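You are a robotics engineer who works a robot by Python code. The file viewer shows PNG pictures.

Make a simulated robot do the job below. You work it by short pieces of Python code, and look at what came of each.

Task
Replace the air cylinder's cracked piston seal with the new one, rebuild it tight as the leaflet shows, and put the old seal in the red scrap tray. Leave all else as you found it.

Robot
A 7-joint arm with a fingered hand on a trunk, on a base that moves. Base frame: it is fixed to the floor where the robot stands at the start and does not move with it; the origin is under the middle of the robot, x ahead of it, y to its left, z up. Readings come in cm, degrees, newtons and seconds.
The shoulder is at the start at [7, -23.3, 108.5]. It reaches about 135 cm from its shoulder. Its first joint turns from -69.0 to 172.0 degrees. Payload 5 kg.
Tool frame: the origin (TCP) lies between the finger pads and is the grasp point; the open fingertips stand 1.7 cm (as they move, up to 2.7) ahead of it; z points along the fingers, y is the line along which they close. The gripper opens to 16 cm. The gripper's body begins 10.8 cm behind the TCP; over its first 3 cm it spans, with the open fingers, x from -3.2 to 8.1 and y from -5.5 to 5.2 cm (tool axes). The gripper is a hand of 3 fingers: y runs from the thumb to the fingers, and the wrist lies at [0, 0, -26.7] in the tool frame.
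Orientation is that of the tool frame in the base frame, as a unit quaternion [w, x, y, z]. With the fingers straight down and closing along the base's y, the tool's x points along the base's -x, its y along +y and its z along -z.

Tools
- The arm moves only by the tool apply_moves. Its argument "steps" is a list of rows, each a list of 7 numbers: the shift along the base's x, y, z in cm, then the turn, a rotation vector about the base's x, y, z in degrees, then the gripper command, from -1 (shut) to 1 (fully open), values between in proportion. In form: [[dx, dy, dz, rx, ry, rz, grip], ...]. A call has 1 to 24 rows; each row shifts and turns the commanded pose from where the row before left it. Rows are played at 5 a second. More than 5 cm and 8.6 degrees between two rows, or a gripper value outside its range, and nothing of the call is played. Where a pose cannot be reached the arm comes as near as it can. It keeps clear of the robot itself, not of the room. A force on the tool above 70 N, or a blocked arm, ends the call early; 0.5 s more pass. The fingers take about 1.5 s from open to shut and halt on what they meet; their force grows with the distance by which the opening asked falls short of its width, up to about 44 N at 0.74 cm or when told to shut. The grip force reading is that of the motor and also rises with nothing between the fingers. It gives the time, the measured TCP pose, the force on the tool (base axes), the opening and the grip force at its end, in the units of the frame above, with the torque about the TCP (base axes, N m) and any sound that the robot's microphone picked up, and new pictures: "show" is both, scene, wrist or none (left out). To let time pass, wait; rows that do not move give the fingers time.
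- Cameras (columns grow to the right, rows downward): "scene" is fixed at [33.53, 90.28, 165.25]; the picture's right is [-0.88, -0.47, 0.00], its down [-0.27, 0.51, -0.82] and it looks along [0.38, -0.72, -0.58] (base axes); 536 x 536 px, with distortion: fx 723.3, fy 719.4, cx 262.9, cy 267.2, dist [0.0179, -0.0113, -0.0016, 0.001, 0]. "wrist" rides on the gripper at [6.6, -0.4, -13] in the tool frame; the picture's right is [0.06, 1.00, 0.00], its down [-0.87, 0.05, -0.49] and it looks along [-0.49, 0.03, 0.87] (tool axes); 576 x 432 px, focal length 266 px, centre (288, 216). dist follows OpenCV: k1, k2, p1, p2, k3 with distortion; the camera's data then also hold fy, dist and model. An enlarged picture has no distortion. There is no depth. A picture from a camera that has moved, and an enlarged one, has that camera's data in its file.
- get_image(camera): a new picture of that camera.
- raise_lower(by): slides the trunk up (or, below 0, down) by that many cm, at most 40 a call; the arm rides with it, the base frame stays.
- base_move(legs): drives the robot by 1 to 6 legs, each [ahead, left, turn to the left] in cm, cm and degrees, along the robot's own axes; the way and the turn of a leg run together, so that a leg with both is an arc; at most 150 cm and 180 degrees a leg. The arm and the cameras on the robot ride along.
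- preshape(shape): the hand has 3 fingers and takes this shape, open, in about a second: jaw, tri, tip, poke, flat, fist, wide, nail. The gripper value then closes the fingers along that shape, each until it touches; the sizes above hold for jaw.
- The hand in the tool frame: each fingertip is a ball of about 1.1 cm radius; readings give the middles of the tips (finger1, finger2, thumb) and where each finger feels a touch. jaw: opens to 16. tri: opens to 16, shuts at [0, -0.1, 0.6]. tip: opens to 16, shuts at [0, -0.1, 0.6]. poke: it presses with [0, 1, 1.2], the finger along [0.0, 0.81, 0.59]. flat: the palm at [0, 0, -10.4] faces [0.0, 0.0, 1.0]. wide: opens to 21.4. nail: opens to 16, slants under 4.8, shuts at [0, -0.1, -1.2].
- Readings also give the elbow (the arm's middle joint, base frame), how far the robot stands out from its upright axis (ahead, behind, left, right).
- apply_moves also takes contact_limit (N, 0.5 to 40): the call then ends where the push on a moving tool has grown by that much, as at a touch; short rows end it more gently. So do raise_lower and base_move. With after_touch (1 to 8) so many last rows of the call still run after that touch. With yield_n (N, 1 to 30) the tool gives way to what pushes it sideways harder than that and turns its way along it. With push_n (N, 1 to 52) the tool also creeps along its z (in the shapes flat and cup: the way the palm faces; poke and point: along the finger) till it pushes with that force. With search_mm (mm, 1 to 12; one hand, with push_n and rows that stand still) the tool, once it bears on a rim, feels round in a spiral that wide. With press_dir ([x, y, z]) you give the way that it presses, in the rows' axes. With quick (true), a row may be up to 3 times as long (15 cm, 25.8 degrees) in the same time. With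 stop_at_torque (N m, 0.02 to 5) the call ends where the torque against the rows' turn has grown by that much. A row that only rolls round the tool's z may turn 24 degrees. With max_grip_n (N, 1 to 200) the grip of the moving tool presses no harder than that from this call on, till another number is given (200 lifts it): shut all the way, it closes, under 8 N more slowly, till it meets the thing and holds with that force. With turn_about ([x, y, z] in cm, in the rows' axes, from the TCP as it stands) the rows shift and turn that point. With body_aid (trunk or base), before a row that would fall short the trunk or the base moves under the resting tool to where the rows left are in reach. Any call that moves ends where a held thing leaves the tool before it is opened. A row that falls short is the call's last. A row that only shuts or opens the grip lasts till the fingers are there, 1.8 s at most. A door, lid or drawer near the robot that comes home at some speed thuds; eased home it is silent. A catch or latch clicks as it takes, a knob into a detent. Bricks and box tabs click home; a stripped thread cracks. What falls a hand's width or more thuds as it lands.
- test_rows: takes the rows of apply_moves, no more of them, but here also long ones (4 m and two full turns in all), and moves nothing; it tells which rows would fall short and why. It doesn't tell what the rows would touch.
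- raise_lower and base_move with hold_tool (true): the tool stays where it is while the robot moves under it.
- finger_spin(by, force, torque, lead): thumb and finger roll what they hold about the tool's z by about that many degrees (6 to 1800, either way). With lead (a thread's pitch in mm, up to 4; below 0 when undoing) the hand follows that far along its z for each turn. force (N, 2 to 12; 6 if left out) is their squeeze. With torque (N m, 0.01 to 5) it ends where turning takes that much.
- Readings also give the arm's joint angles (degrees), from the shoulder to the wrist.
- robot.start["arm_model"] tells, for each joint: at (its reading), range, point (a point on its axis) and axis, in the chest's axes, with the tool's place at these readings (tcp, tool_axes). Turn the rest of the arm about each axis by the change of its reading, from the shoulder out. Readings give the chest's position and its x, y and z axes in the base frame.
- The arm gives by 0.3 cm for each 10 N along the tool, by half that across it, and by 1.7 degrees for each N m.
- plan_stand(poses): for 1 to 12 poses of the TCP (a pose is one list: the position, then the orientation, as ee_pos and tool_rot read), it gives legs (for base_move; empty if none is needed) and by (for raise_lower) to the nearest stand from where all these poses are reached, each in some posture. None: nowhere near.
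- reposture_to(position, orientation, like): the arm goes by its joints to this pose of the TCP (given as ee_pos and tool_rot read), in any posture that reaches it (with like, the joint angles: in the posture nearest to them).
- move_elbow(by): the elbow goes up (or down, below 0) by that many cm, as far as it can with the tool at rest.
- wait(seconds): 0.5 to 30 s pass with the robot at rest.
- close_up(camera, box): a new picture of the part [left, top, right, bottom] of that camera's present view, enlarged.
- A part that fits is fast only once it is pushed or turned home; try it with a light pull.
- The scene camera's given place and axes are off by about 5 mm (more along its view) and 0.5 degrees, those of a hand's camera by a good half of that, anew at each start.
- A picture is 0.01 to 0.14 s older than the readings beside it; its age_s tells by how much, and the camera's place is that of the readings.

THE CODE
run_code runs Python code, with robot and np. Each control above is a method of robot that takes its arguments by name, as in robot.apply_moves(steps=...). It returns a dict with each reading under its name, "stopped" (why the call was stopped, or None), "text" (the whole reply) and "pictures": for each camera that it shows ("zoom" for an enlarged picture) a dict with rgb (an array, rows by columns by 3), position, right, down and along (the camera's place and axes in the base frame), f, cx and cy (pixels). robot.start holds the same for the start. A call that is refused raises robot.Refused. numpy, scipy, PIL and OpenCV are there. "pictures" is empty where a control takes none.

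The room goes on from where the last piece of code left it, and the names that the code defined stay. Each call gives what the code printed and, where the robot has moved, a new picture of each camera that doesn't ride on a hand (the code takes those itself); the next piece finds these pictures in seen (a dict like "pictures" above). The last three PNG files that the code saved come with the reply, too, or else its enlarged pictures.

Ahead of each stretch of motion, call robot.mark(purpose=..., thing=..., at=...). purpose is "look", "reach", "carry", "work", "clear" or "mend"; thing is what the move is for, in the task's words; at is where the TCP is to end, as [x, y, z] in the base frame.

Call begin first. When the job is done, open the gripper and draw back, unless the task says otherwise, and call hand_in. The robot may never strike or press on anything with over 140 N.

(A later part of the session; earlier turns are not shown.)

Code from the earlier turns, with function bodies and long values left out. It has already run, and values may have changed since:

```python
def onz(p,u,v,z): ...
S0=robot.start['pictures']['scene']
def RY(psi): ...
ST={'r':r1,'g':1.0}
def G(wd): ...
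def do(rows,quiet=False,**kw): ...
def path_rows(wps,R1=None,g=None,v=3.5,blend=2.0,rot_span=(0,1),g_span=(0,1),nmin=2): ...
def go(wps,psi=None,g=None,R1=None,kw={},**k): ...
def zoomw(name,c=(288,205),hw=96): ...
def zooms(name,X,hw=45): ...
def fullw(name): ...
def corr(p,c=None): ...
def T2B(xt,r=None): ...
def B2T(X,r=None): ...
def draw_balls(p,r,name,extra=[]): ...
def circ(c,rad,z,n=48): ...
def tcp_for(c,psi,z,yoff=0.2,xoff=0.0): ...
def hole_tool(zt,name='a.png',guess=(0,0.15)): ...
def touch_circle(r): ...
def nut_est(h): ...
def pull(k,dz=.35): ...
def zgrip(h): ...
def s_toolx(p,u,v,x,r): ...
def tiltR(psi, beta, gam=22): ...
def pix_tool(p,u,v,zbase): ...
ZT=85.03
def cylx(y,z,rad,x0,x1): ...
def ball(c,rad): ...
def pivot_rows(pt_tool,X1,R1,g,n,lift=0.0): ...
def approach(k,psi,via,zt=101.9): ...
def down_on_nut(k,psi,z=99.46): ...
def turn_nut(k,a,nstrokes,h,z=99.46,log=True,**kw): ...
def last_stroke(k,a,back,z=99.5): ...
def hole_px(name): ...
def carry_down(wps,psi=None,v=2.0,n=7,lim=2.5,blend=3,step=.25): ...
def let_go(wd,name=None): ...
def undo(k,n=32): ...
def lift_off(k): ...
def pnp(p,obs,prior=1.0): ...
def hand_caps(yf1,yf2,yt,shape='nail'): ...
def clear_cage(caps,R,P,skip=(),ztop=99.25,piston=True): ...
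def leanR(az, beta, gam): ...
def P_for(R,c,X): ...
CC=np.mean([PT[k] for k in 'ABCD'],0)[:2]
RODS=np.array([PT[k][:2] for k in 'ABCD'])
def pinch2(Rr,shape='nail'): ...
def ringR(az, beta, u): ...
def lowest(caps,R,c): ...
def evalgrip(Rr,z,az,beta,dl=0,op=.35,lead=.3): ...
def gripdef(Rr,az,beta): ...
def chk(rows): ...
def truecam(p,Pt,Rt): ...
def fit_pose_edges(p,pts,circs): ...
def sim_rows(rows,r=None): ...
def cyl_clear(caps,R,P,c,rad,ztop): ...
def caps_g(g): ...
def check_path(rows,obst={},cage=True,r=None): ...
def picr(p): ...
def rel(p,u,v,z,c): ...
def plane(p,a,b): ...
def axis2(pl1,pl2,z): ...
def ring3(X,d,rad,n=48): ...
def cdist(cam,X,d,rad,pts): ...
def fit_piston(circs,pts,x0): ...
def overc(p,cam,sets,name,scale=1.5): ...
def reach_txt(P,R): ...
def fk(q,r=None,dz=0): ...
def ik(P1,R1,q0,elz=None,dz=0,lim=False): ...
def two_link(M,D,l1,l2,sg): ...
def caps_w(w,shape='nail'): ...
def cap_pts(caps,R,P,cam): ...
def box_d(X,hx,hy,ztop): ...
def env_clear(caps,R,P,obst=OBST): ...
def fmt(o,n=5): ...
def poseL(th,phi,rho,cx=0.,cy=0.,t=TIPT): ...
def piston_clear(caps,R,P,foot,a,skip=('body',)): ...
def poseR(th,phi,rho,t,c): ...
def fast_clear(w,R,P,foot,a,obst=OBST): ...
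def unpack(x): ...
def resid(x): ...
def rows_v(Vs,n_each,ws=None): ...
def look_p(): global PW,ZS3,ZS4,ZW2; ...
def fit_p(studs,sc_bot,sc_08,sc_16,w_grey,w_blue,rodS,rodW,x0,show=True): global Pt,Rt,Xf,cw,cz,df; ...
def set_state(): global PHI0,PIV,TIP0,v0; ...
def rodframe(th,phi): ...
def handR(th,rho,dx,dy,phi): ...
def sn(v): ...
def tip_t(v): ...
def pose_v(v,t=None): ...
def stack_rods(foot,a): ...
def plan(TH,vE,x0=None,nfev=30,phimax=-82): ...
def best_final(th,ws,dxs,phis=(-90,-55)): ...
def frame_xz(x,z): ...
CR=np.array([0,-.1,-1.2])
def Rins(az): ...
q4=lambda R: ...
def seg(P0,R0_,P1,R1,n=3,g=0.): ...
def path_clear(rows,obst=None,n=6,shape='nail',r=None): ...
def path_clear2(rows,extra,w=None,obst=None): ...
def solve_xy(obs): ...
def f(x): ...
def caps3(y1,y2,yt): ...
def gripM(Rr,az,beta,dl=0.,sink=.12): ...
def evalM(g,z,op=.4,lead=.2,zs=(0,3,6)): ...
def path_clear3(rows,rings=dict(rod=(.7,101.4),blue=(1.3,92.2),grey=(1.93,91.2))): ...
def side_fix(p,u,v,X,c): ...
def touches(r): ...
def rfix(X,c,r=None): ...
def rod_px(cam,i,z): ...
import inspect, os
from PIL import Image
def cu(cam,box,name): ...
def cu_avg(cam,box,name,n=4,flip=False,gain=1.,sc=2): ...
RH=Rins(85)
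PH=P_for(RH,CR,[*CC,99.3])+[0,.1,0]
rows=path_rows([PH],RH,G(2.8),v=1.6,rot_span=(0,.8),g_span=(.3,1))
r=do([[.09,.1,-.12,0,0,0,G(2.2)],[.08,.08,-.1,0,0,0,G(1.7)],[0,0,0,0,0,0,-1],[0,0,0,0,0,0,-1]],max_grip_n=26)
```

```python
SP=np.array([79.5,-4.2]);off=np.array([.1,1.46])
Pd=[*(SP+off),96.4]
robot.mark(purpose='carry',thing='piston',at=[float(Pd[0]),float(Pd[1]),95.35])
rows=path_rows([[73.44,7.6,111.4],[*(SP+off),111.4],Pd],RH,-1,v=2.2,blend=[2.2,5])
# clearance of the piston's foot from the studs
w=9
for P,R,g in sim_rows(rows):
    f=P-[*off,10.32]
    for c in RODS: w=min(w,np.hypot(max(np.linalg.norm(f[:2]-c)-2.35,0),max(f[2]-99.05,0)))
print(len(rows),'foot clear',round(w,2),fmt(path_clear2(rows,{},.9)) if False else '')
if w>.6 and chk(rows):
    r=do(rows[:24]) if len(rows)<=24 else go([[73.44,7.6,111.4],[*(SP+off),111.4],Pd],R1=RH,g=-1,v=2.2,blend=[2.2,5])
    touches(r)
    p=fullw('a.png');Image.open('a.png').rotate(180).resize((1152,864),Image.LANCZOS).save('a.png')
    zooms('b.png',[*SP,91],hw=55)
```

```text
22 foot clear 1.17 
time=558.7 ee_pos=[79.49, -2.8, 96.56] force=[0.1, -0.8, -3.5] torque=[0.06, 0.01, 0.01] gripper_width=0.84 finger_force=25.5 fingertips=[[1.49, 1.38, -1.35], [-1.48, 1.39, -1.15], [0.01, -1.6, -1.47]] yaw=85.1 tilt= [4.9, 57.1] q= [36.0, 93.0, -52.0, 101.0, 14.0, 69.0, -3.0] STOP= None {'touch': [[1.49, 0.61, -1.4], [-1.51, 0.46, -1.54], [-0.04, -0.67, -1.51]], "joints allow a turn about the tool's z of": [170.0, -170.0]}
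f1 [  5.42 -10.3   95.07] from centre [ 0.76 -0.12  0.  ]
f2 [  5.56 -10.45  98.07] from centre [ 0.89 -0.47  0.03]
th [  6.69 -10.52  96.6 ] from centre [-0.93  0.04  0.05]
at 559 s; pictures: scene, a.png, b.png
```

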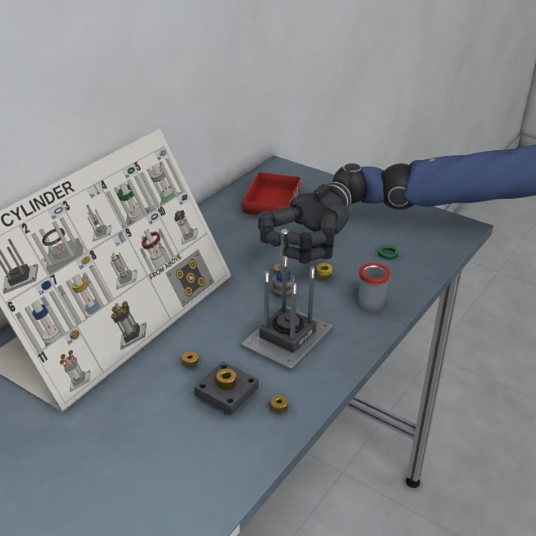

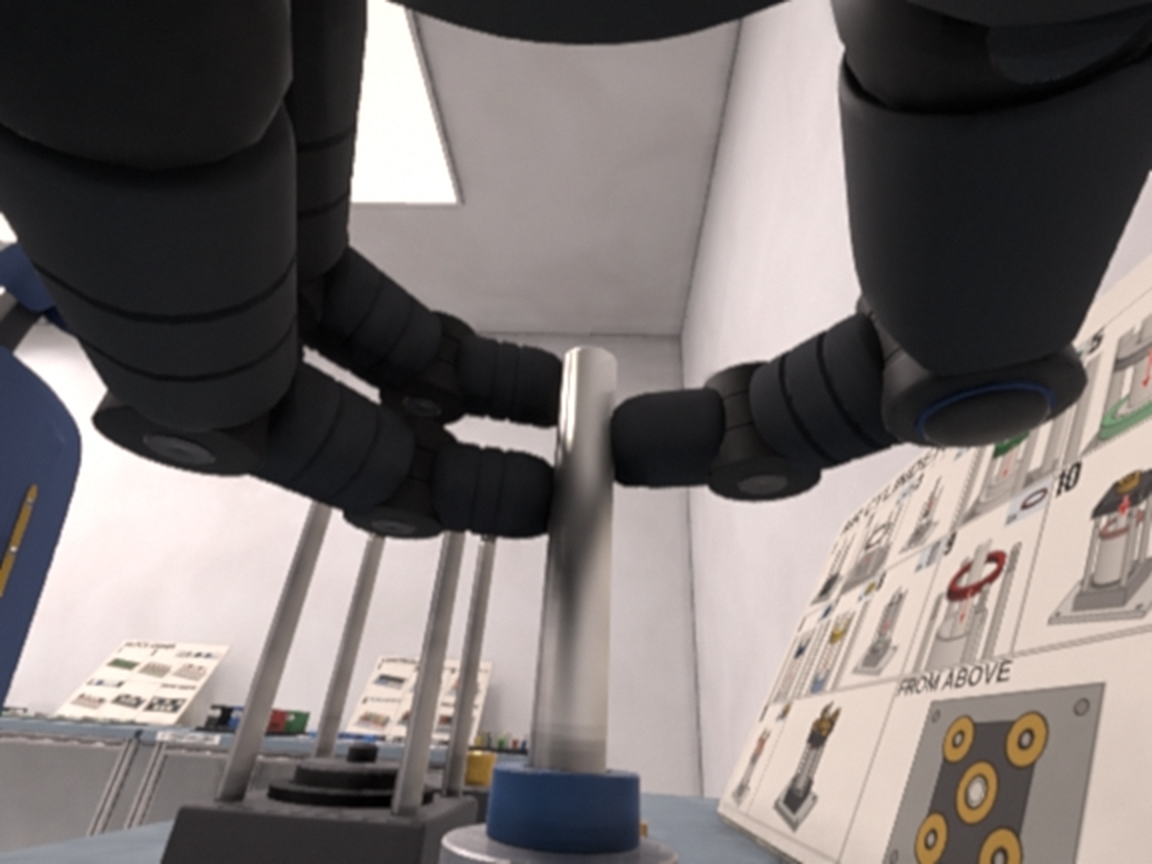

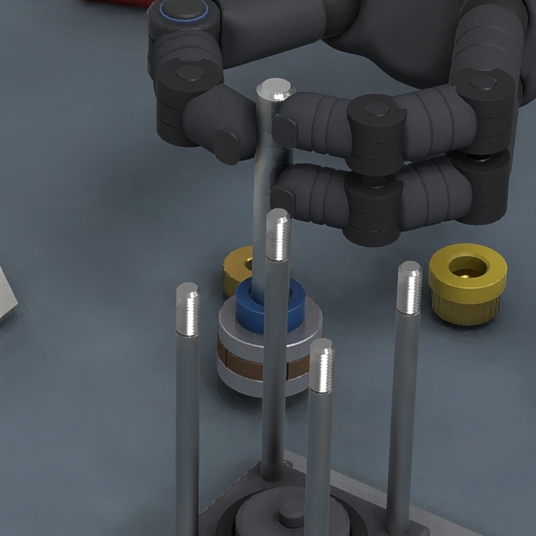

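```python
r=do([[0,0,-.3,0,0,0,-1]]*2+[[0,0,-.15,0,0,0,-1]]*6,contact_limit=2.5)
PSET=dict(r)
zooms('b.png',[*SP,89],hw=35)
def cuw180(box,name):
    r=robot.close_up(camera='wrist',box=box);Image.fromarray(r['pictures']['zoom']['rgb']).rotate(180).resize((1152,864),Image.LANCZOS).save(name)
cuw180([0,20,200,170],'c.png')
```

```text
time=560.9 ee_pos=[79.82, -2.77, 95.15] force=[-1.2, 0.3, -1.2] torque=[0.03, 0.01, 0.02] gripper_width=0.84 finger_force=25.6 fingertips=[[1.49, 1.38, -1.35], [-1.48, 1.39, -1.15], [0.01, -1.6, -1.47]] yaw=85.2 tilt= [4.8, 57.1] q= [35.0, 92.0, -53.0, 100.0, 14.0, 69.0, -4.0] STOP= stopped in row 8: the force on the tool changed by as much as was asked; the commanded pose now lies on the row's line, as far along as the tool got {'touch': [[1.56, 0.59, -1.41], [-1.46, 0.59, -1.49], [0.02, -0.74, -1.47]], "joints allow a turn about the tool's z of": [170.0, -170.0], 'stopped in row 8': "the force on the tool changed by as much as was asked; the commanded pose now lies on the row's line, as far along as the tool got"}
at 561 s; pictures: scene, b.png, c.png
```

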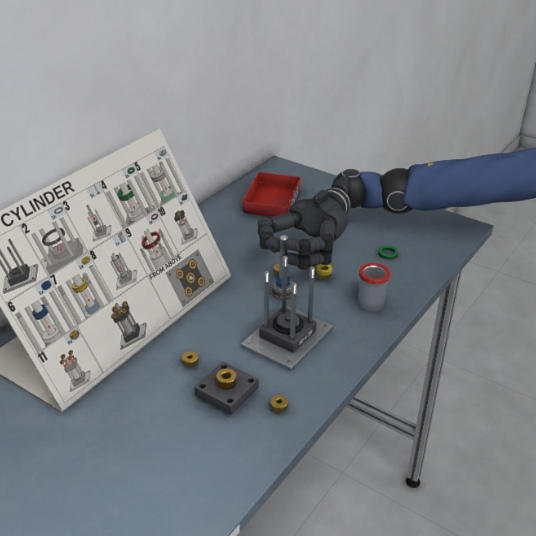

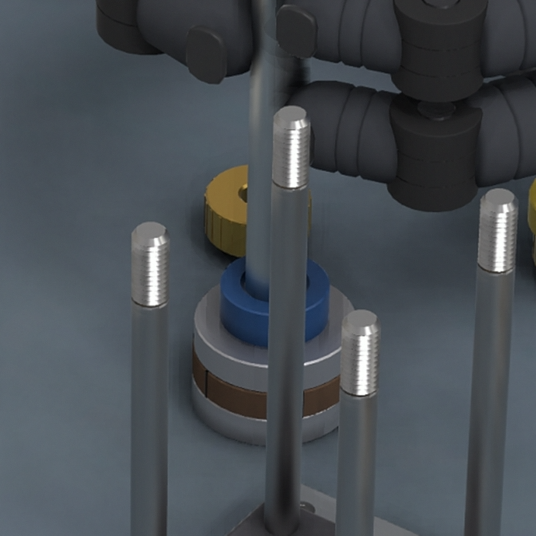

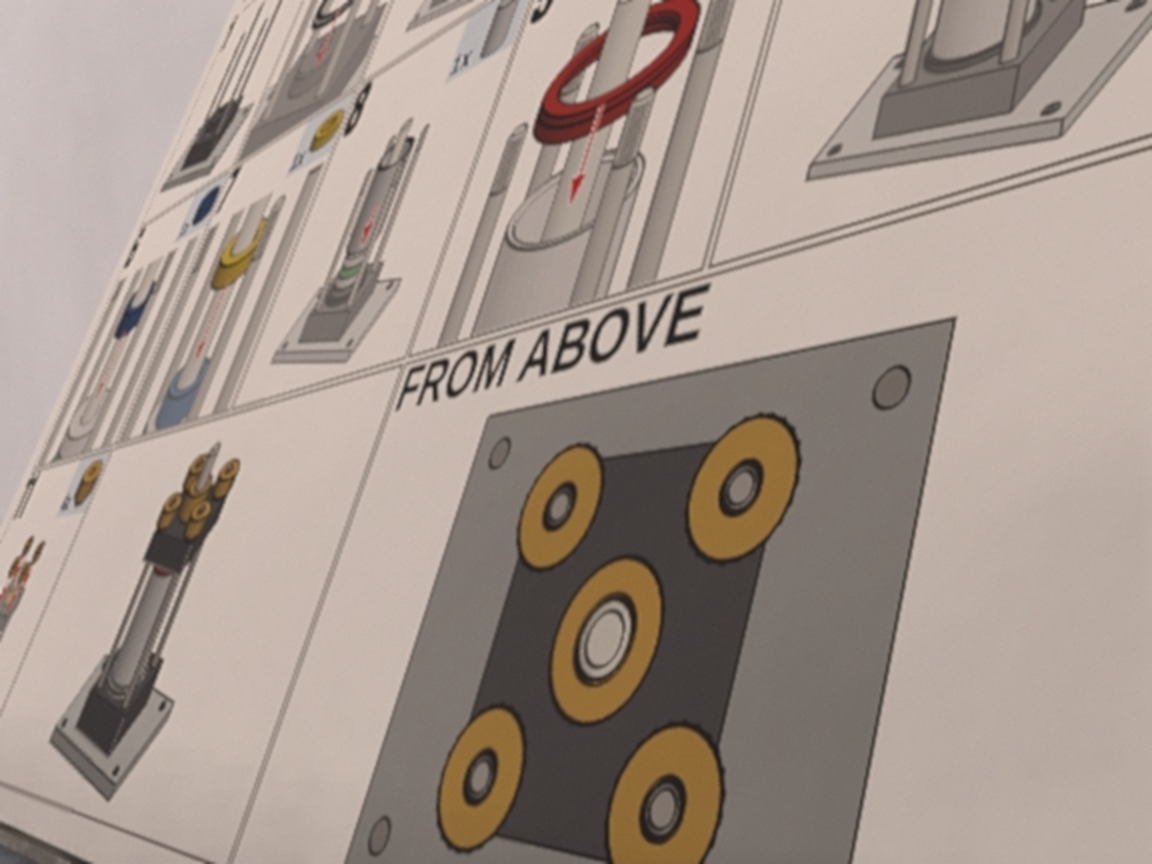

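```python
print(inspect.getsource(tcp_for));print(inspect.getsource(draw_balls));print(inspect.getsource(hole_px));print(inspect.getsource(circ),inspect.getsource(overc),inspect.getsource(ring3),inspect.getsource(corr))
XP=T2B([0,-.07,-1.45]);print('rod at',XP)
SP=XP[:2].copy();RV=RY(85)
robot.mark(purpose='clear',thing='piston',at=[float(x) for x in ST['r']['ee_pos']])
r=do([[0,0,0,0,0,0,G(3.4)]])
robot.mark(purpose='reach',thing='blue ring',at=[float(SP[0]),float(SP[1]),89.3])
rows=pivot_rows([0,0,-1.3],[*SP,90.6],RV,G(3.2),15)
worst=9
for P,R,g in sim_rows(rows):
    cp=caps_w((g+1)*8);d=cyl_clear(cp,R,P,SP,.7,97.6);o=env_clear(cp,R,P);o['rod']=d
    m=min(o.items(),key=lambda x:x[1][0])
    if m[1][0]<worst: worst=m[1][0];wm=m
print(wm)
if worst>.5 and chk(rows):
    r=do(rows);touches(r)
    pv=zoomw('a.png',c=(288,215),hw=110);zooms('b.png',[*SP,91],hw=45)
```

```text
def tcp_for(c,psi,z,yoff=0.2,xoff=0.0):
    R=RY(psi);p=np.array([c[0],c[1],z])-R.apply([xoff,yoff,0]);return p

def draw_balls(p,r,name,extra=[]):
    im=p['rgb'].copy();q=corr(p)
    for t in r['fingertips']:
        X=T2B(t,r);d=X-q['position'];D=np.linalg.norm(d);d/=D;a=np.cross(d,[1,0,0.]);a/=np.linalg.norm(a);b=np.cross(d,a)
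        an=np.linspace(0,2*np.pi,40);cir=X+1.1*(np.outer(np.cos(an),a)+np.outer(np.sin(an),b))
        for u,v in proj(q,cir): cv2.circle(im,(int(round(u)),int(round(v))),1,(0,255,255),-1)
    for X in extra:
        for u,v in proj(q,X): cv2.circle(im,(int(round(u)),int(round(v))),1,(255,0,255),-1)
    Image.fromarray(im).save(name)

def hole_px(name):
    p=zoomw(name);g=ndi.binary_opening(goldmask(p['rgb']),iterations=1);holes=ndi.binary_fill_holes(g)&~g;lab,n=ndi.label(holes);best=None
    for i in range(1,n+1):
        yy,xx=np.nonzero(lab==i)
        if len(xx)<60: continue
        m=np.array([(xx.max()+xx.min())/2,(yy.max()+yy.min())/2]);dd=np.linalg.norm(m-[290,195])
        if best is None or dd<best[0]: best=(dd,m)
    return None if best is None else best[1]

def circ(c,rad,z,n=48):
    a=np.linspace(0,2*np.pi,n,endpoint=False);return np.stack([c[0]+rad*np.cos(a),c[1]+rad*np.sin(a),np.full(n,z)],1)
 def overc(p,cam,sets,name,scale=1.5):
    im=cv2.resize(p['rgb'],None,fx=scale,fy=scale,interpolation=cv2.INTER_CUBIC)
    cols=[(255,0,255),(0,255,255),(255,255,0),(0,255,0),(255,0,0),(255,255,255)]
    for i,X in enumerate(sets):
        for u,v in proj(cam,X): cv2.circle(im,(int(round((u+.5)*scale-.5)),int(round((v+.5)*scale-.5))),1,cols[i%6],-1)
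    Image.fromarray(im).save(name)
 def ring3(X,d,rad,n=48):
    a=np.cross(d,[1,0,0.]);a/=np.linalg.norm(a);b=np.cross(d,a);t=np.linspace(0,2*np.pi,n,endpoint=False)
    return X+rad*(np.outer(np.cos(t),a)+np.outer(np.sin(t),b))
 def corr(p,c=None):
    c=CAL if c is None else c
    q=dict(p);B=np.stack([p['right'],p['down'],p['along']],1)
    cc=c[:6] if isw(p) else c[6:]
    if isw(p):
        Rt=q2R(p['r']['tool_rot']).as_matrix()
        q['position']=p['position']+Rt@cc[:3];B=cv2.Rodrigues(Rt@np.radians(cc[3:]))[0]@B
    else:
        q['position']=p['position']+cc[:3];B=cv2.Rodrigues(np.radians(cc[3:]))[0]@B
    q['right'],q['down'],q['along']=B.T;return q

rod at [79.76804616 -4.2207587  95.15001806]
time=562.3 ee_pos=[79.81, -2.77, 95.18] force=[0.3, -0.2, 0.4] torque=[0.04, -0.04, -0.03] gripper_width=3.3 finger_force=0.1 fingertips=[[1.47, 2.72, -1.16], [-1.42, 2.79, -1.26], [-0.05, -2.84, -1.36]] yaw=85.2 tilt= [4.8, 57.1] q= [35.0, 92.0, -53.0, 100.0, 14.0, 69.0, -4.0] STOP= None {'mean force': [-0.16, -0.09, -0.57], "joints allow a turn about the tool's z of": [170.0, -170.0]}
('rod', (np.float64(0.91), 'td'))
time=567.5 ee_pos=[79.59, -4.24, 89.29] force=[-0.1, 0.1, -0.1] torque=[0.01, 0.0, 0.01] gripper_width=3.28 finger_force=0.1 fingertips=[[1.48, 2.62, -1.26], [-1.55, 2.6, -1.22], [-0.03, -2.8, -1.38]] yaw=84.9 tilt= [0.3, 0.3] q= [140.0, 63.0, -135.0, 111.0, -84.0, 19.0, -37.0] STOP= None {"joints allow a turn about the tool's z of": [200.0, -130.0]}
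at 568 s; pictures: scene, a.png, b.png
```

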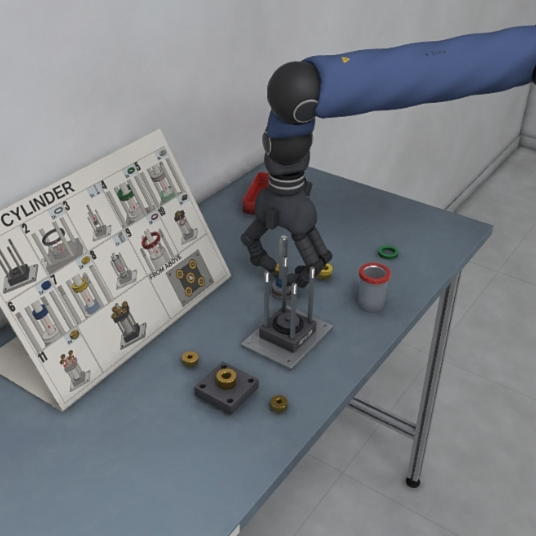

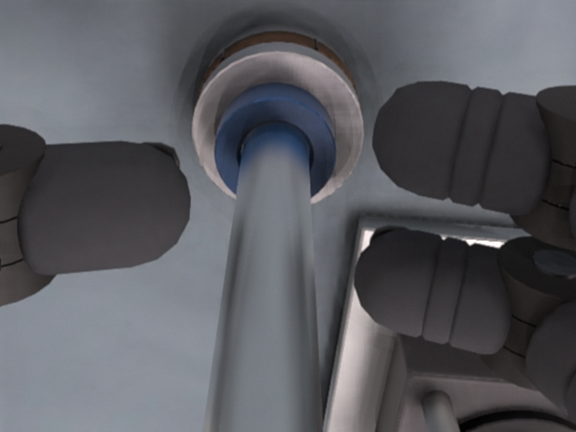

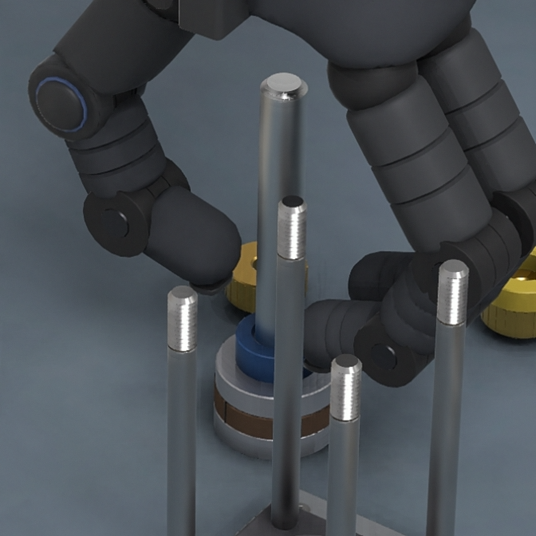

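```python
from scipy.optimize import least_squares
def fitc(p,pts,rad,z,c0,fit_r=False):
    q=corr(p);X=np.array([onz(q,u,v,z) for u,v in pts])[:,:2]
    if fit_r:
        s=least_squares(lambda a:np.linalg.norm(X-a[:2],axis=1)-a[2],[*c0,rad]);return s.x,s.fun
    s=least_squares(lambda a:np.linalg.norm(X-a,axis=1)-rad,c0);return s.x,s.fun
pv=zoomw('a.png',c=(284,172),hw=48);pv['r']=picr(pv)
Image.open('a.png').resize((1152,864),Image.LANCZOS).save('c.png')
overc(pv,corr(pv),[circ(SP,1.925,87.43,90),circ(SP,1.3,88.43,70)],'a.png',scale=2)
print(np.round(pv['r']['ee_pos'],2),SP)
```

```text
[79.53 -4.28 89.18] [79.76804616 -4.2207587 ]
at 568 s; pictures: c.png, a.png
```

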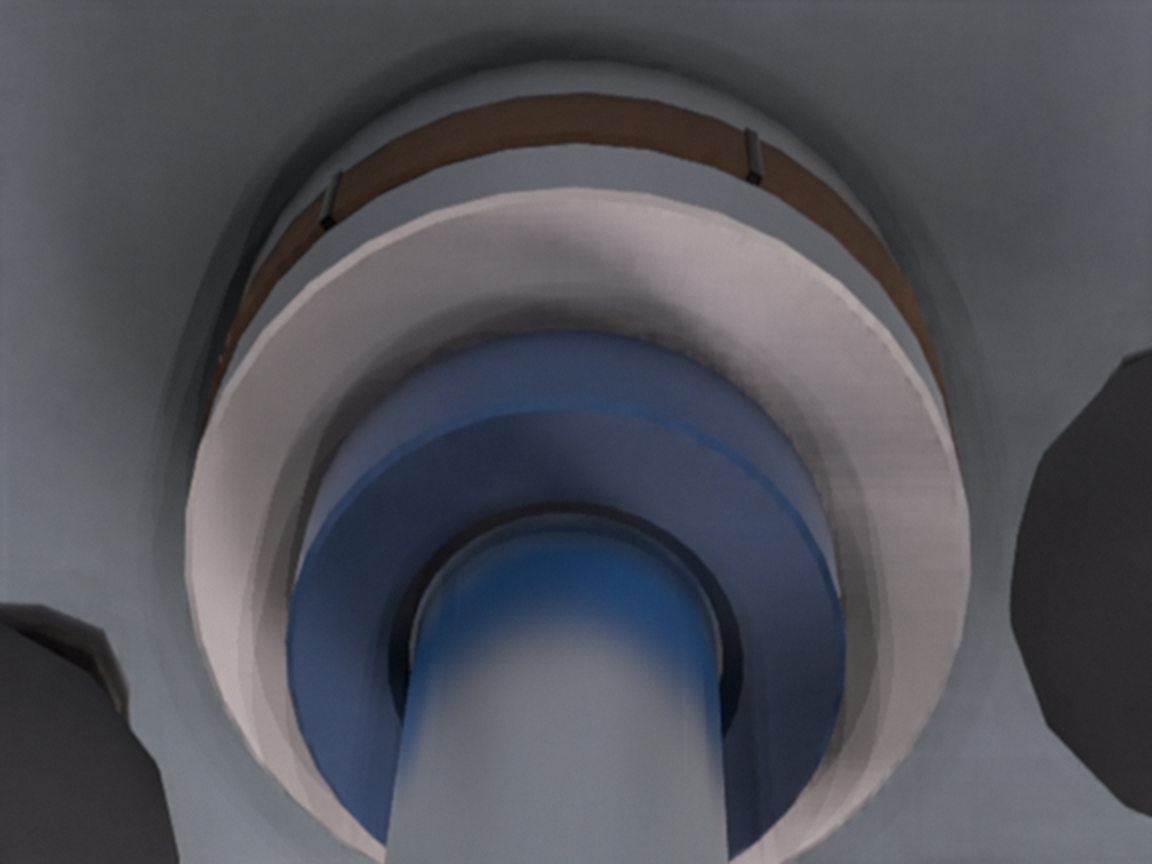

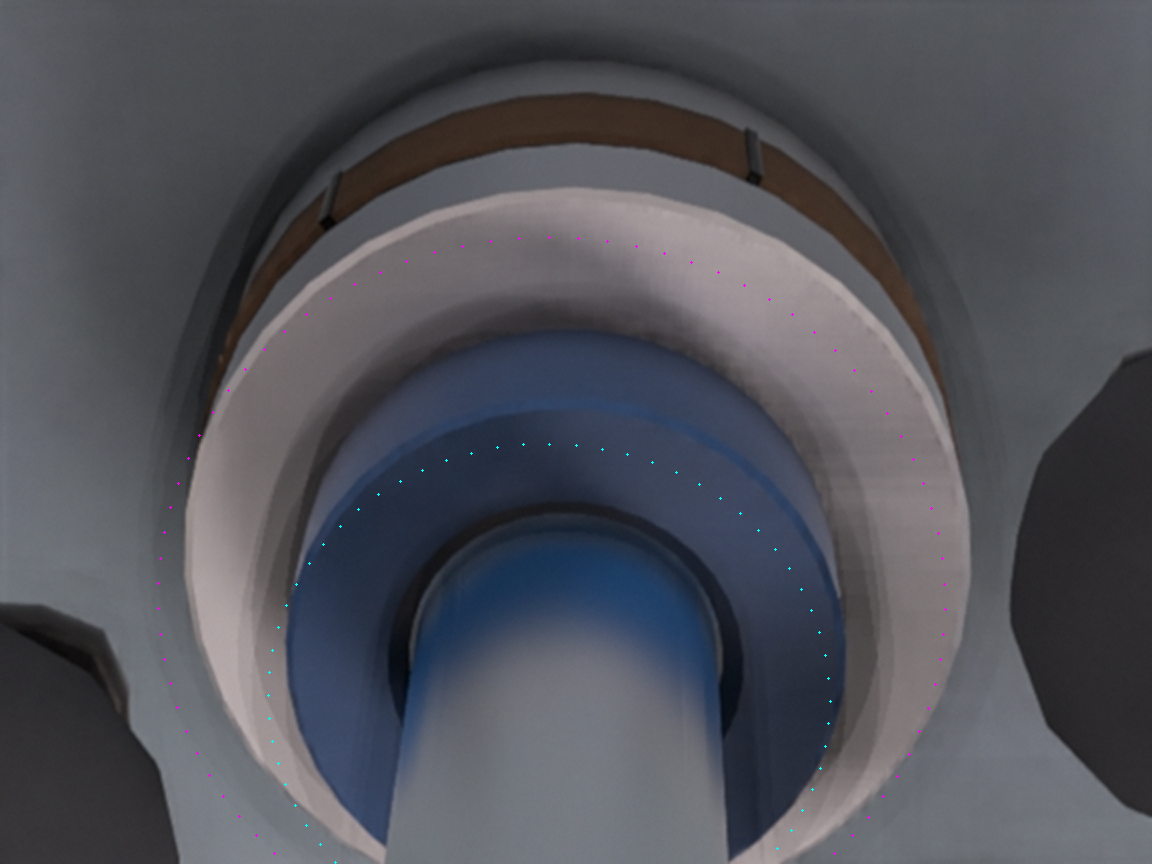

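```python
bp=np.array([(287,650),(846,650),(565,398),(375,468),(760,472),(330,785),(803,790)])/2-.25
gp=np.array([(185,530),(970,540),(570,188),(300,292),(860,302),(250,750),(910,750)])/2-.25
cb,e=fitc(pv,bp,1.3,88.43,SP,True);print(cb.round(3),e.round(2))
cg,e=fitc(pv,gp,1.925,87.43,SP,True);print(cg.round(3),e.round(2))
print('blue in tool',B2T([*cb[:2],88.43],pv['r']).round(2),' grey',B2T([*cg[:2],87.43],pv['r']).round(2))
print(ST['r']['ee_pos'])
```

```text
[79.677 -4.445  1.28 ] [ 0.  0.  0. -0. -0. -0.  0.]
[79.633 -4.461  1.907] [ 0.   -0.   -0.    0.   -0.01 -0.01  0.01]
blue in tool [ 0.16 -0.16  0.75]  grey [ 0.18 -0.11  1.75]
[79.59, -4.24, 89.29]
at 568 s; pictures: none, as the robot has not moved
```

```python
d=RV.apply([.16,-.36,0]);gB=G(2.6)
robot.mark(purpose='reach',thing='blue ring',at=[79.93,-4.43,87.25])
r=do([[d[0]*.5,d[1]*.5,-.5,0,0,0,G(2.95)],[d[0]*.5,d[1]*.5,-.55,0,0,0,G(2.7)],[0,0,-.4,0,0,0,gB]]+[[0,0,-.16,0,0,0,gB]]*6,contact_limit=3)
def tch(r,c=None):
    c=SP if c is None else c
    for n,t,f in zip(('f1','f2','th'),r.get('touch') or [],r['fingertips']):
        if t:
            X=T2B(t,r);print(n,'r=%.2f z=%.2f'%(np.linalg.norm(X[:2]-c),X[2]),'tool',t,'from centre',(np.array(t)-f).round(2))
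SP=cb[:2].copy();tch(r)
pv=zoomw('a.png',c=(288,205),hw=72);zooms('b.png',[*SP,92],hw=50)
```

```text
time=569.8 ee_pos=[80.03, -4.44, 87.24] force=[0.0, 0.1, 0.4] torque=[0.01, 0.02, -0.01] gripper_width=2.57 finger_force=0.0 fingertips=[[1.5, 2.26, -1.2], [-1.41, 2.27, -1.18], [0.03, -2.5, -1.36]] yaw=84.9 tilt= [0.3, 0.3] q= [139.0, 64.0, -135.0, 111.0, -83.0, 18.0, -37.0] STOP= stopped in row 8: the force on the tool changed by as much as was asked; the commanded pose now lies on the row's line, as far along as the tool got {"joints allow a turn about the tool's z of": [210.0, -130.0], 'stopped in row 8': "the force on the tool changed by as much as was asked; the commanded pose now lies on the row's line, as far along as the tool got"}
at 570 s; pictures: scene, a.png, b.png
```

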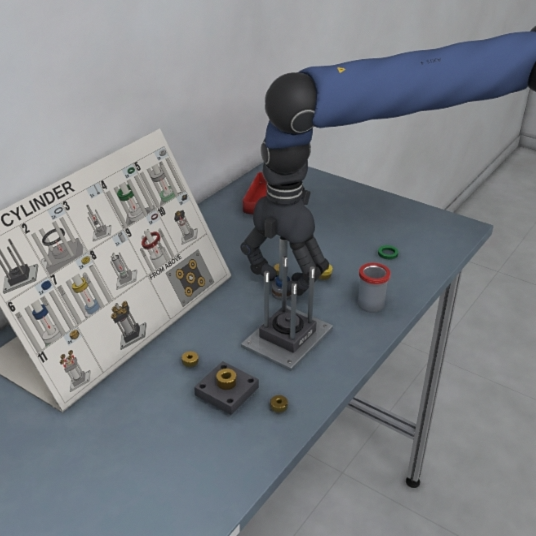

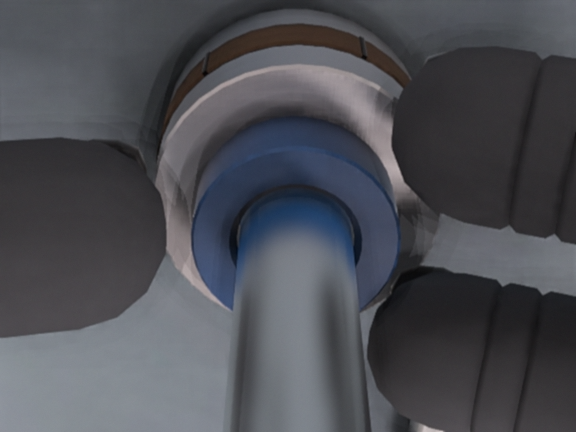

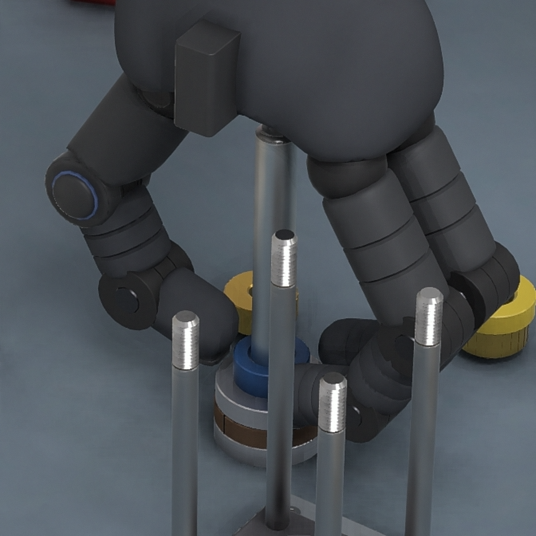

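```python
pv['r']=picr(pv)
bp=np.array([(191,236),(401,236),(296,147),(222,174),(370,174),(215,293),(380,290)])
cb,e=fitc(pv,bp,1.3,88.43,SP,True);print(cb.round(3),e.round(2),'blue in tool',B2T([*cb[:2],88.43],pv['r']).round(2))
robot.mark(purpose='reach',thing='blue ring',at=[float(x) for x in ST['r']['ee_pos']])
r=do([[0,0,0,0,0,0,gB]]*2+[[0,0,0,0,0,0,-1]]*2,push_n=3,max_grip_n=12);tch(r)
pv=zoomw('a.png',c=(288,205),hw=72);zooms('b.png',[*SP,88],hw=25)
```

```text
[79.703 -4.34   1.286] [ 0.02  0.01 -0.01  0.   -0.01 -0.02 -0.  ] blue in tool [-0.08  0.2  -1.09]
time=571.3 ee_pos=[80.03, -4.41, 87.2] force=[0.5, 0.9, 2.0] torque=[-0.02, -0.04, 0.01] gripper_width=1.77 finger_force=11.1 fingertips=[[1.52, 1.8, -1.27], [-1.46, 1.86, -1.23], [0.04, -2.38, -1.33]] yaw=84.9 tilt= [0.3, 0.3] q= [138.0, 64.0, -135.0, 111.0, -83.0, 18.0, -37.0] STOP= None {'mean force': [0.19, 0.13, 2.51], 'touch': [[0.97, 1.06, -0.37], [-1.03, 1.09, -0.73], [0.24, -1.63, -0.21]], "joints allow a turn about the tool's z of": [210.0, -130.0]}
f1 r=1.15 z=87.56 tool [0.97, 1.06, -0.37] from centre [-0.55 -0.74  0.9 ]
f2 r=1.32 z=87.93 tool [-1.03, 1.09, -0.73] from centre [ 0.43 -0.77  0.5 ]
th r=1.99 z=87.42 tool [0.24, -1.63, -0.21] from centre [0.2  0.75 1.12]
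at 571 s; pictures: scene, a.png, b.png
```

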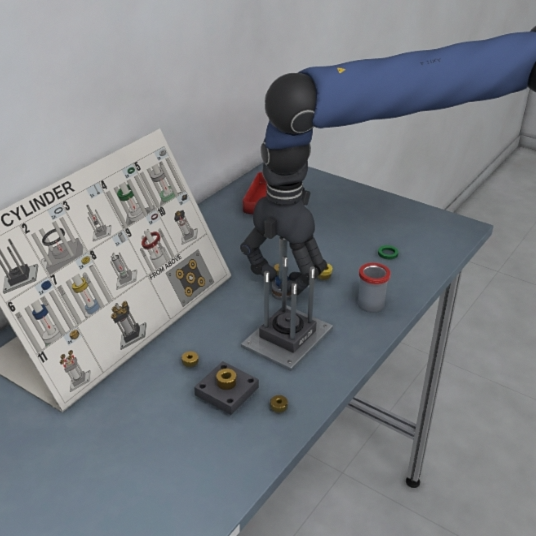

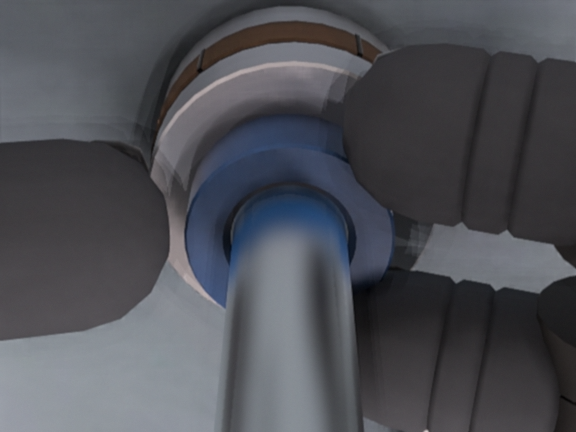

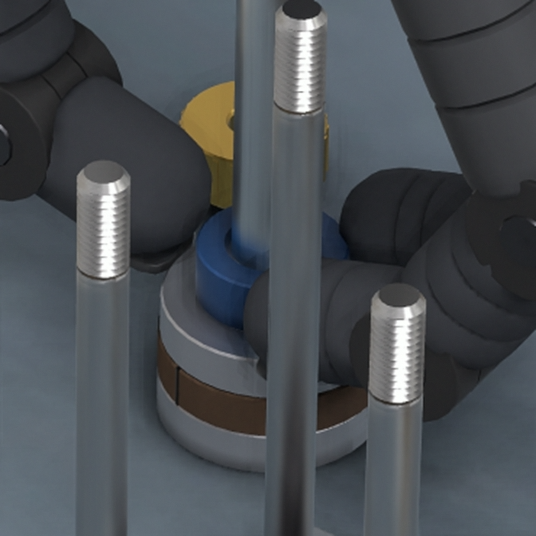

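```python
robot.mark(purpose='mend',thing='blue ring',at=[80.0,-4.41,87.4])
r=do([[0,0,0,0,0,0,G(2.3)],[-.03,0,.17,0,0,0,G(2.3)],[0,0,0,0,0,0,G(2.3)],[0,0,0,0,0,0,-1],[0,0,0,0,0,0,-1]],max_grip_n=14);tch(r)
pv=zoomw('a.png',c=(288,205),hw=72);zooms('b.png',[*SP,88],hw=25)
```

```text
time=573.5 ee_pos=[80.07, -4.31, 87.41] force=[-0.4, -0.1, 0.6] torque=[0.01, 0.03, 0.01] gripper_width=1.38 finger_force=13.9 fingertips=[[1.48, 1.57, -1.13], [-1.44, 1.72, -1.15], [-0.01, -2.02, -1.39]] yaw=84.9 tilt= [0.2, 0.3] q= [138.0, 64.0, -135.0, 111.0, -83.0, 18.0, -37.0] STOP= None {'mean force': [-0.43, 0.22, 0.5], 'touch': [[0.95, 1.02, -0.52], [-0.89, 1.0, -0.36], [0.02, -1.09, -1.3]], "joints allow a turn about the tool's z of": [210.0, -130.0]}
f1 r=1.01 z=87.92 tool [0.95, 1.02, -0.52] from centre [-0.53 -0.55  0.61]
f2 r=1.23 z=87.77 tool [-0.89, 1.0, -0.36] from centre [ 0.55 -0.72  0.79]
th r=1.47 z=88.71 tool [0.02, -1.09, -1.3] from centre [0.03 0.93 0.09]
at 574 s; pictures: scene, a.png, b.png
```

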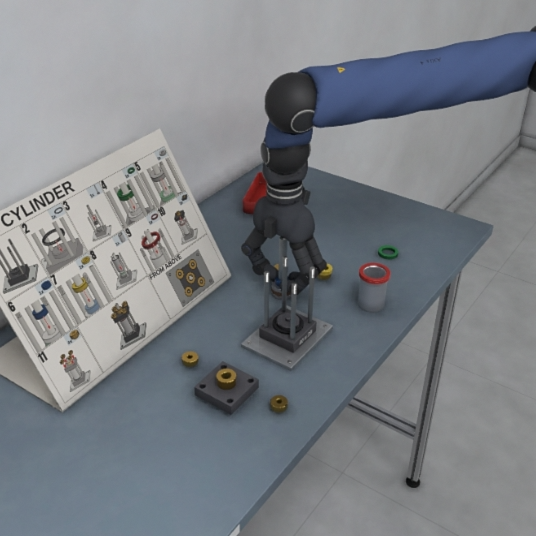

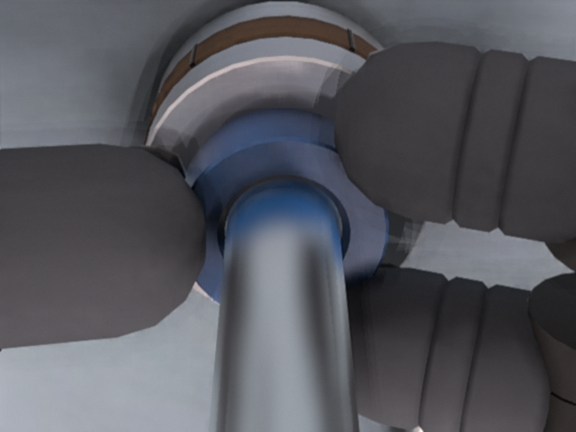

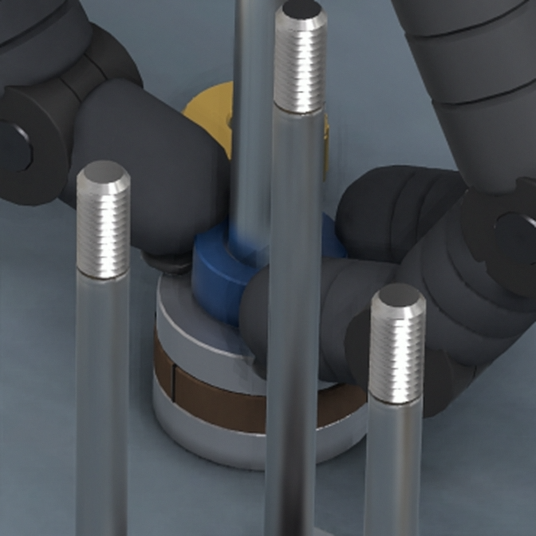

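```python
robot.mark(purpose='work',thing='blue ring',at=[80.05,-4.35,88.1])
r=do([[0,0,.35,0,0,0,-1]]*2+[[0,0,0,0,0,0,-1]]*2);tch(r)
pv=zoomw('a.png',c=(288,205),hw=72);zooms('b.png',[*SP,88],hw=25)
```

```text
time=574.4 ee_pos=[80.04, -4.16, 88.08] force=[-0.2, 0.0, -2.6] torque=[0.0, 0.01, 0.02] gripper_width=1.34 finger_force=14.5 fingertips=[[1.48, 1.57, -1.13], [-1.44, 1.72, -1.15], [-0.01, -2.02, -1.39]] yaw=84.9 tilt= [0.3, 0.3] q= [139.0, 64.0, -135.0, 111.0, -83.0, 18.0, -37.0] STOP= None {'mean force': [-0.17, 0.33, -1.89], 'touch': [[0.93, 1.11, -0.61], [-0.88, 0.97, -0.55], [-0.04, -1.13, -1.13]], "joints allow a turn about the tool's z of": [210.0, -130.0]}
f1 r=0.99 z=88.68 tool [0.93, 1.11, -0.61] from centre [-0.55 -0.46  0.52]
f2 r=1.35 z=88.63 tool [-0.88, 0.97, -0.55] from centre [ 0.56 -0.75  0.6 ]
th r=1.50 z=89.22 tool [-0.04, -1.13, -1.13] from centre [-0.03  0.89  0.26]
at 574 s; pictures: scene, a.png, b.png
```

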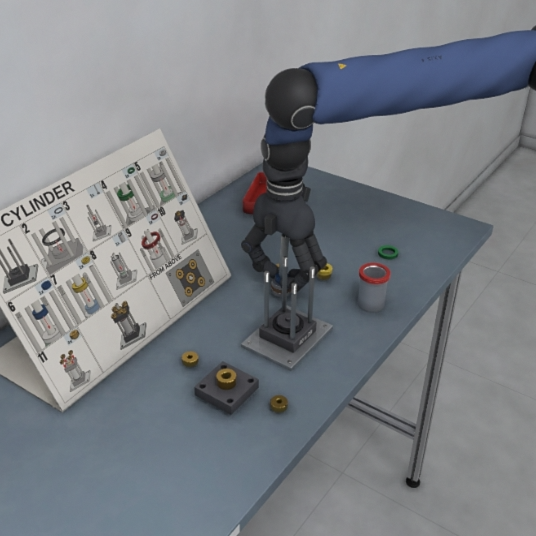

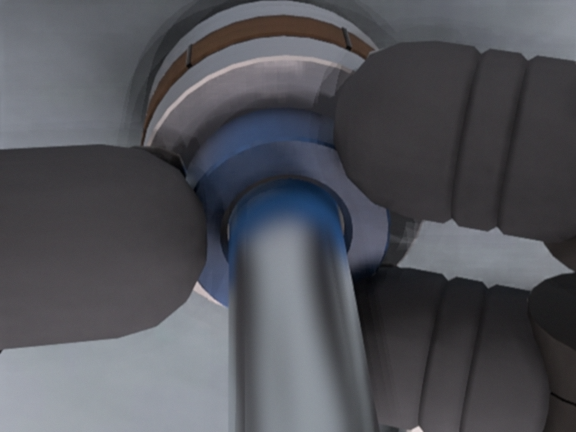

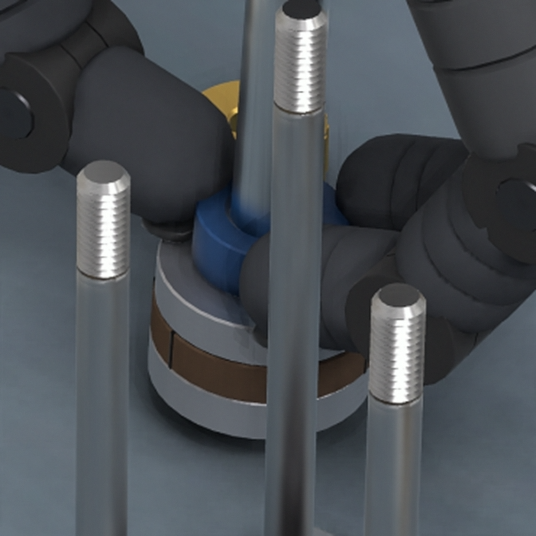

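```python
robot.mark(purpose='work',thing='blue ring',at=[80.03,-4.33,87.0])
r=do([[0,-.05,-.3,0,0,0,-1]]*2+[[0,0,-.25,0,0,0,-1]]*7,contact_limit=22);tch(r)
pv=zoomw('a.png',c=(288,205),hw=72);zooms('b.png',[*SP,93],hw=50)
```

```text
time=576.7 ee_pos=[79.94, -4.38, 87.24] force=[0.3, -1.0, 2.7] torque=[0.0, 0.02, 0.03] gripper_width=1.5 finger_force=13.9 fingertips=[[1.38, 1.69, -1.23], [-1.5, 1.55, -1.19], [-0.01, -2.02, -1.39]] yaw=84.8 tilt= [0.2, 0.3] q= [138.0, 64.0, -134.0, 111.0, -83.0, 18.0, -37.0] STOP= stopped in row 9: the force on the tool changed by as much as was asked; the commanded pose now lies on the row's line, as far along as the tool got {'touch': [[0.87, 0.93, -0.52], [-0.89, 0.89, -0.47], [-0.05, -1.07, -1.3]], "joints allow a turn about the tool's z of": [210.0, -130.0], 'stopped in row 9': "the force on the tool changed by as much as was asked; the commanded pose now lies on the row's line, as far along as the tool got"}
f1 r=1.04 z=87.75 tool [0.87, 0.93, -0.52] from centre [-0.51 -0.76  0.71]
f2 r=1.16 z=87.71 tool [-0.89, 0.89, -0.47] from centre [ 0.61 -0.66  0.72]
th r=1.33 z=88.54 tool [-0.05, -1.07, -1.3] from centre [-0.04  0.95  0.09]
at 577 s; pictures: scene, a.png, b.png
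```

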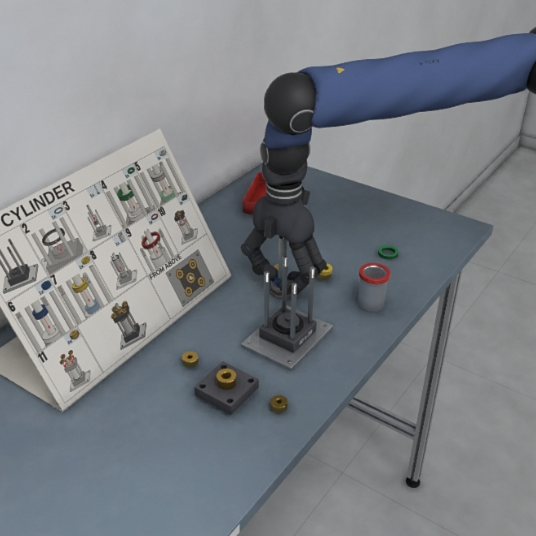

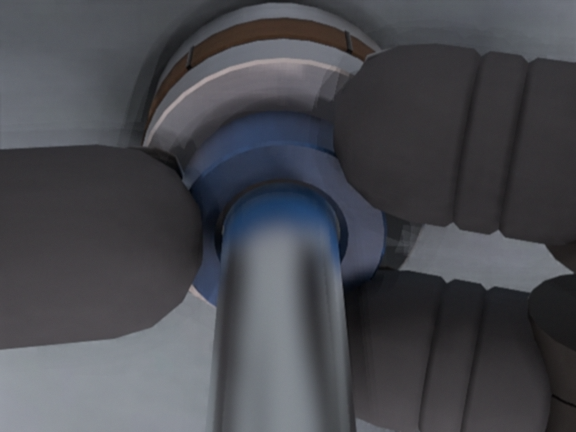

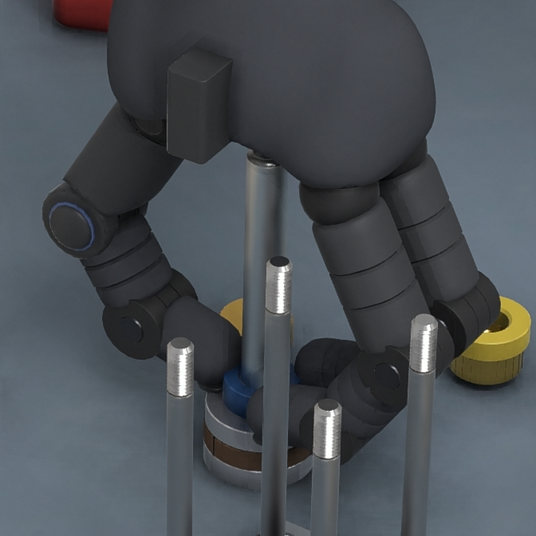

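```python
robot.mark(purpose='work',thing='blue ring',at=[79.95,-4.38,87.15])
r=do([[0,0,0,0,0,0,-1]]*7,push_n=14,max_grip_n=38);tch(r)
pv=zoomw('a.png',c=(288,205),hw=60);zooms('b.png',[*SP,88],hw=22)
print(r['text'][-400:])
```

```text
time=578.2 ee_pos=[79.92, -4.38, 87.21] force=[3.1, -1.2, 13.6] torque=[0.05, 0.18, 0.04] gripper_width=1.45 finger_force=38.2 fingertips=[[1.53, 1.59, -1.12], [-1.5, 1.55, -1.19], [-0.01, -2.02, -1.39]] yaw=84.9 tilt= [0.1, -0.1] q= [138.0, 64.0, -134.0, 111.0, -83.0, 18.0, -37.0] STOP= None {'mean force': [0.69, 0.02, 10.3], 'touch': [[0.87, 0.92, -0.41], [-0.86, 0.85, -0.33], [0.07, -1.19, -0.89]], "joints allow a turn about the tool's z of": [210.0, -130.0]}
f1 r=1.04 z=87.62 tool [0.87, 0.92, -0.41] from centre [-0.66 -0.67  0.71]
f2 r=1.13 z=87.54 tool [-0.86, 0.85, -0.33] from centre [ 0.64 -0.7   0.86]
th r=1.43 z=88.10 tool [0.07, -1.19, -0.89] from centre [0.08 0.83 0.5 ]

joint angles: [137.7, 63.7, -134.3, 110.7, -83.2, 17.5, -37.0]
elbow: [45.16, -29.96, 126.84]
joints allow a turn about the tool's z of: [210.0, -130.0]
trunk travel left (down, up): [-47.5, 46.5]
robot x, y, heading: [8.53, 38.27, 7.8]
stands out: [73.9, 28.0, 28.0, 82.9]
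chest position: [8.98, 37.79, 108.43]
chest axes: [[0.991, 0.1336, -0.0027], [-0.1336, 0.991, 0.005], [0.0034, -0.0046, 1.0]]
at 578 s; pictures: scene, a.png, b.png
```

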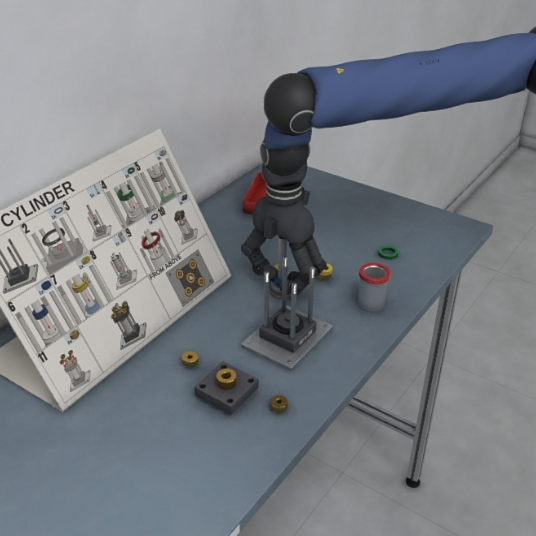

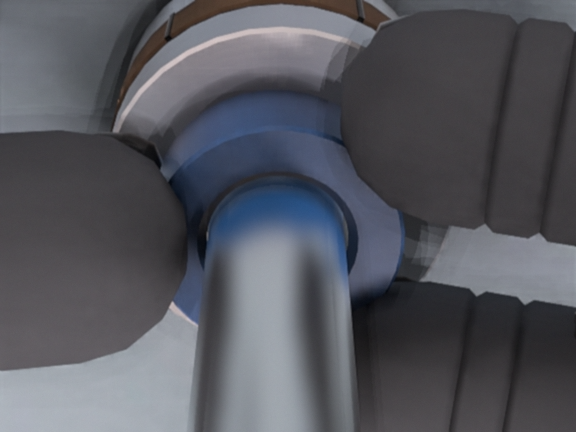

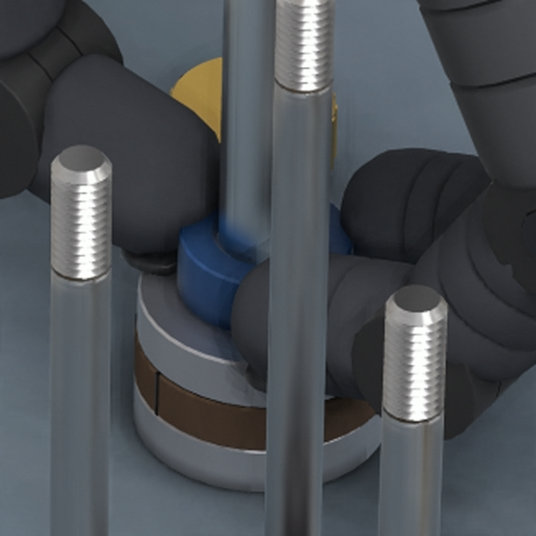

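```python
robot.mark(purpose='work',thing='blue ring',at=[79.95,-4.38,87.75])
r=do([[0,0,0,0,0,0,-1],[0,0,.95,0,0,0,-1],[0,0,0,0,0,0,-1],[0,0,0,0,0,0,-1]],max_grip_n=200);tch(r)
pv=zoomw('a.png',c=(288,205),hw=60);zooms('b.png',[*SP,88],hw=22)
```

```text
time=579.2 ee_pos=[80.0, -4.37, 87.75] force=[-0.1, 0.6, -1.8] torque=[0.01, 0.03, 0.05] gripper_width=1.28 finger_force=44.3 fingertips=[[1.46, 1.78, -1.03], [-1.49, 1.7, -1.13], [0.02, -1.89, -1.45]] yaw=84.9 tilt= [0.4, 0.1] q= [138.0, 64.0, -134.0, 111.0, -84.0, 18.0, -37.0] STOP= None {'mean force': [0.3, 0.46, -1.86], 'touch': [[0.92, 0.97, -0.25], [-0.96, 0.99, -0.23], [0.01, -1.09, -0.75]], "joints allow a turn about the tool's z of": [210.0, -130.0]}
f1 r=1.05 z=87.99 tool [0.92, 0.97, -0.25] from centre [-0.54 -0.81  0.78]
f2 r=1.26 z=87.97 tool [-0.96, 0.99, -0.23] from centre [ 0.53 -0.71  0.9 ]
th r=1.40 z=88.51 tool [0.01, -1.09, -0.75] from centre [-0.01  0.8   0.7 ]
at 579 s; pictures: scene, a.png, b.png
```

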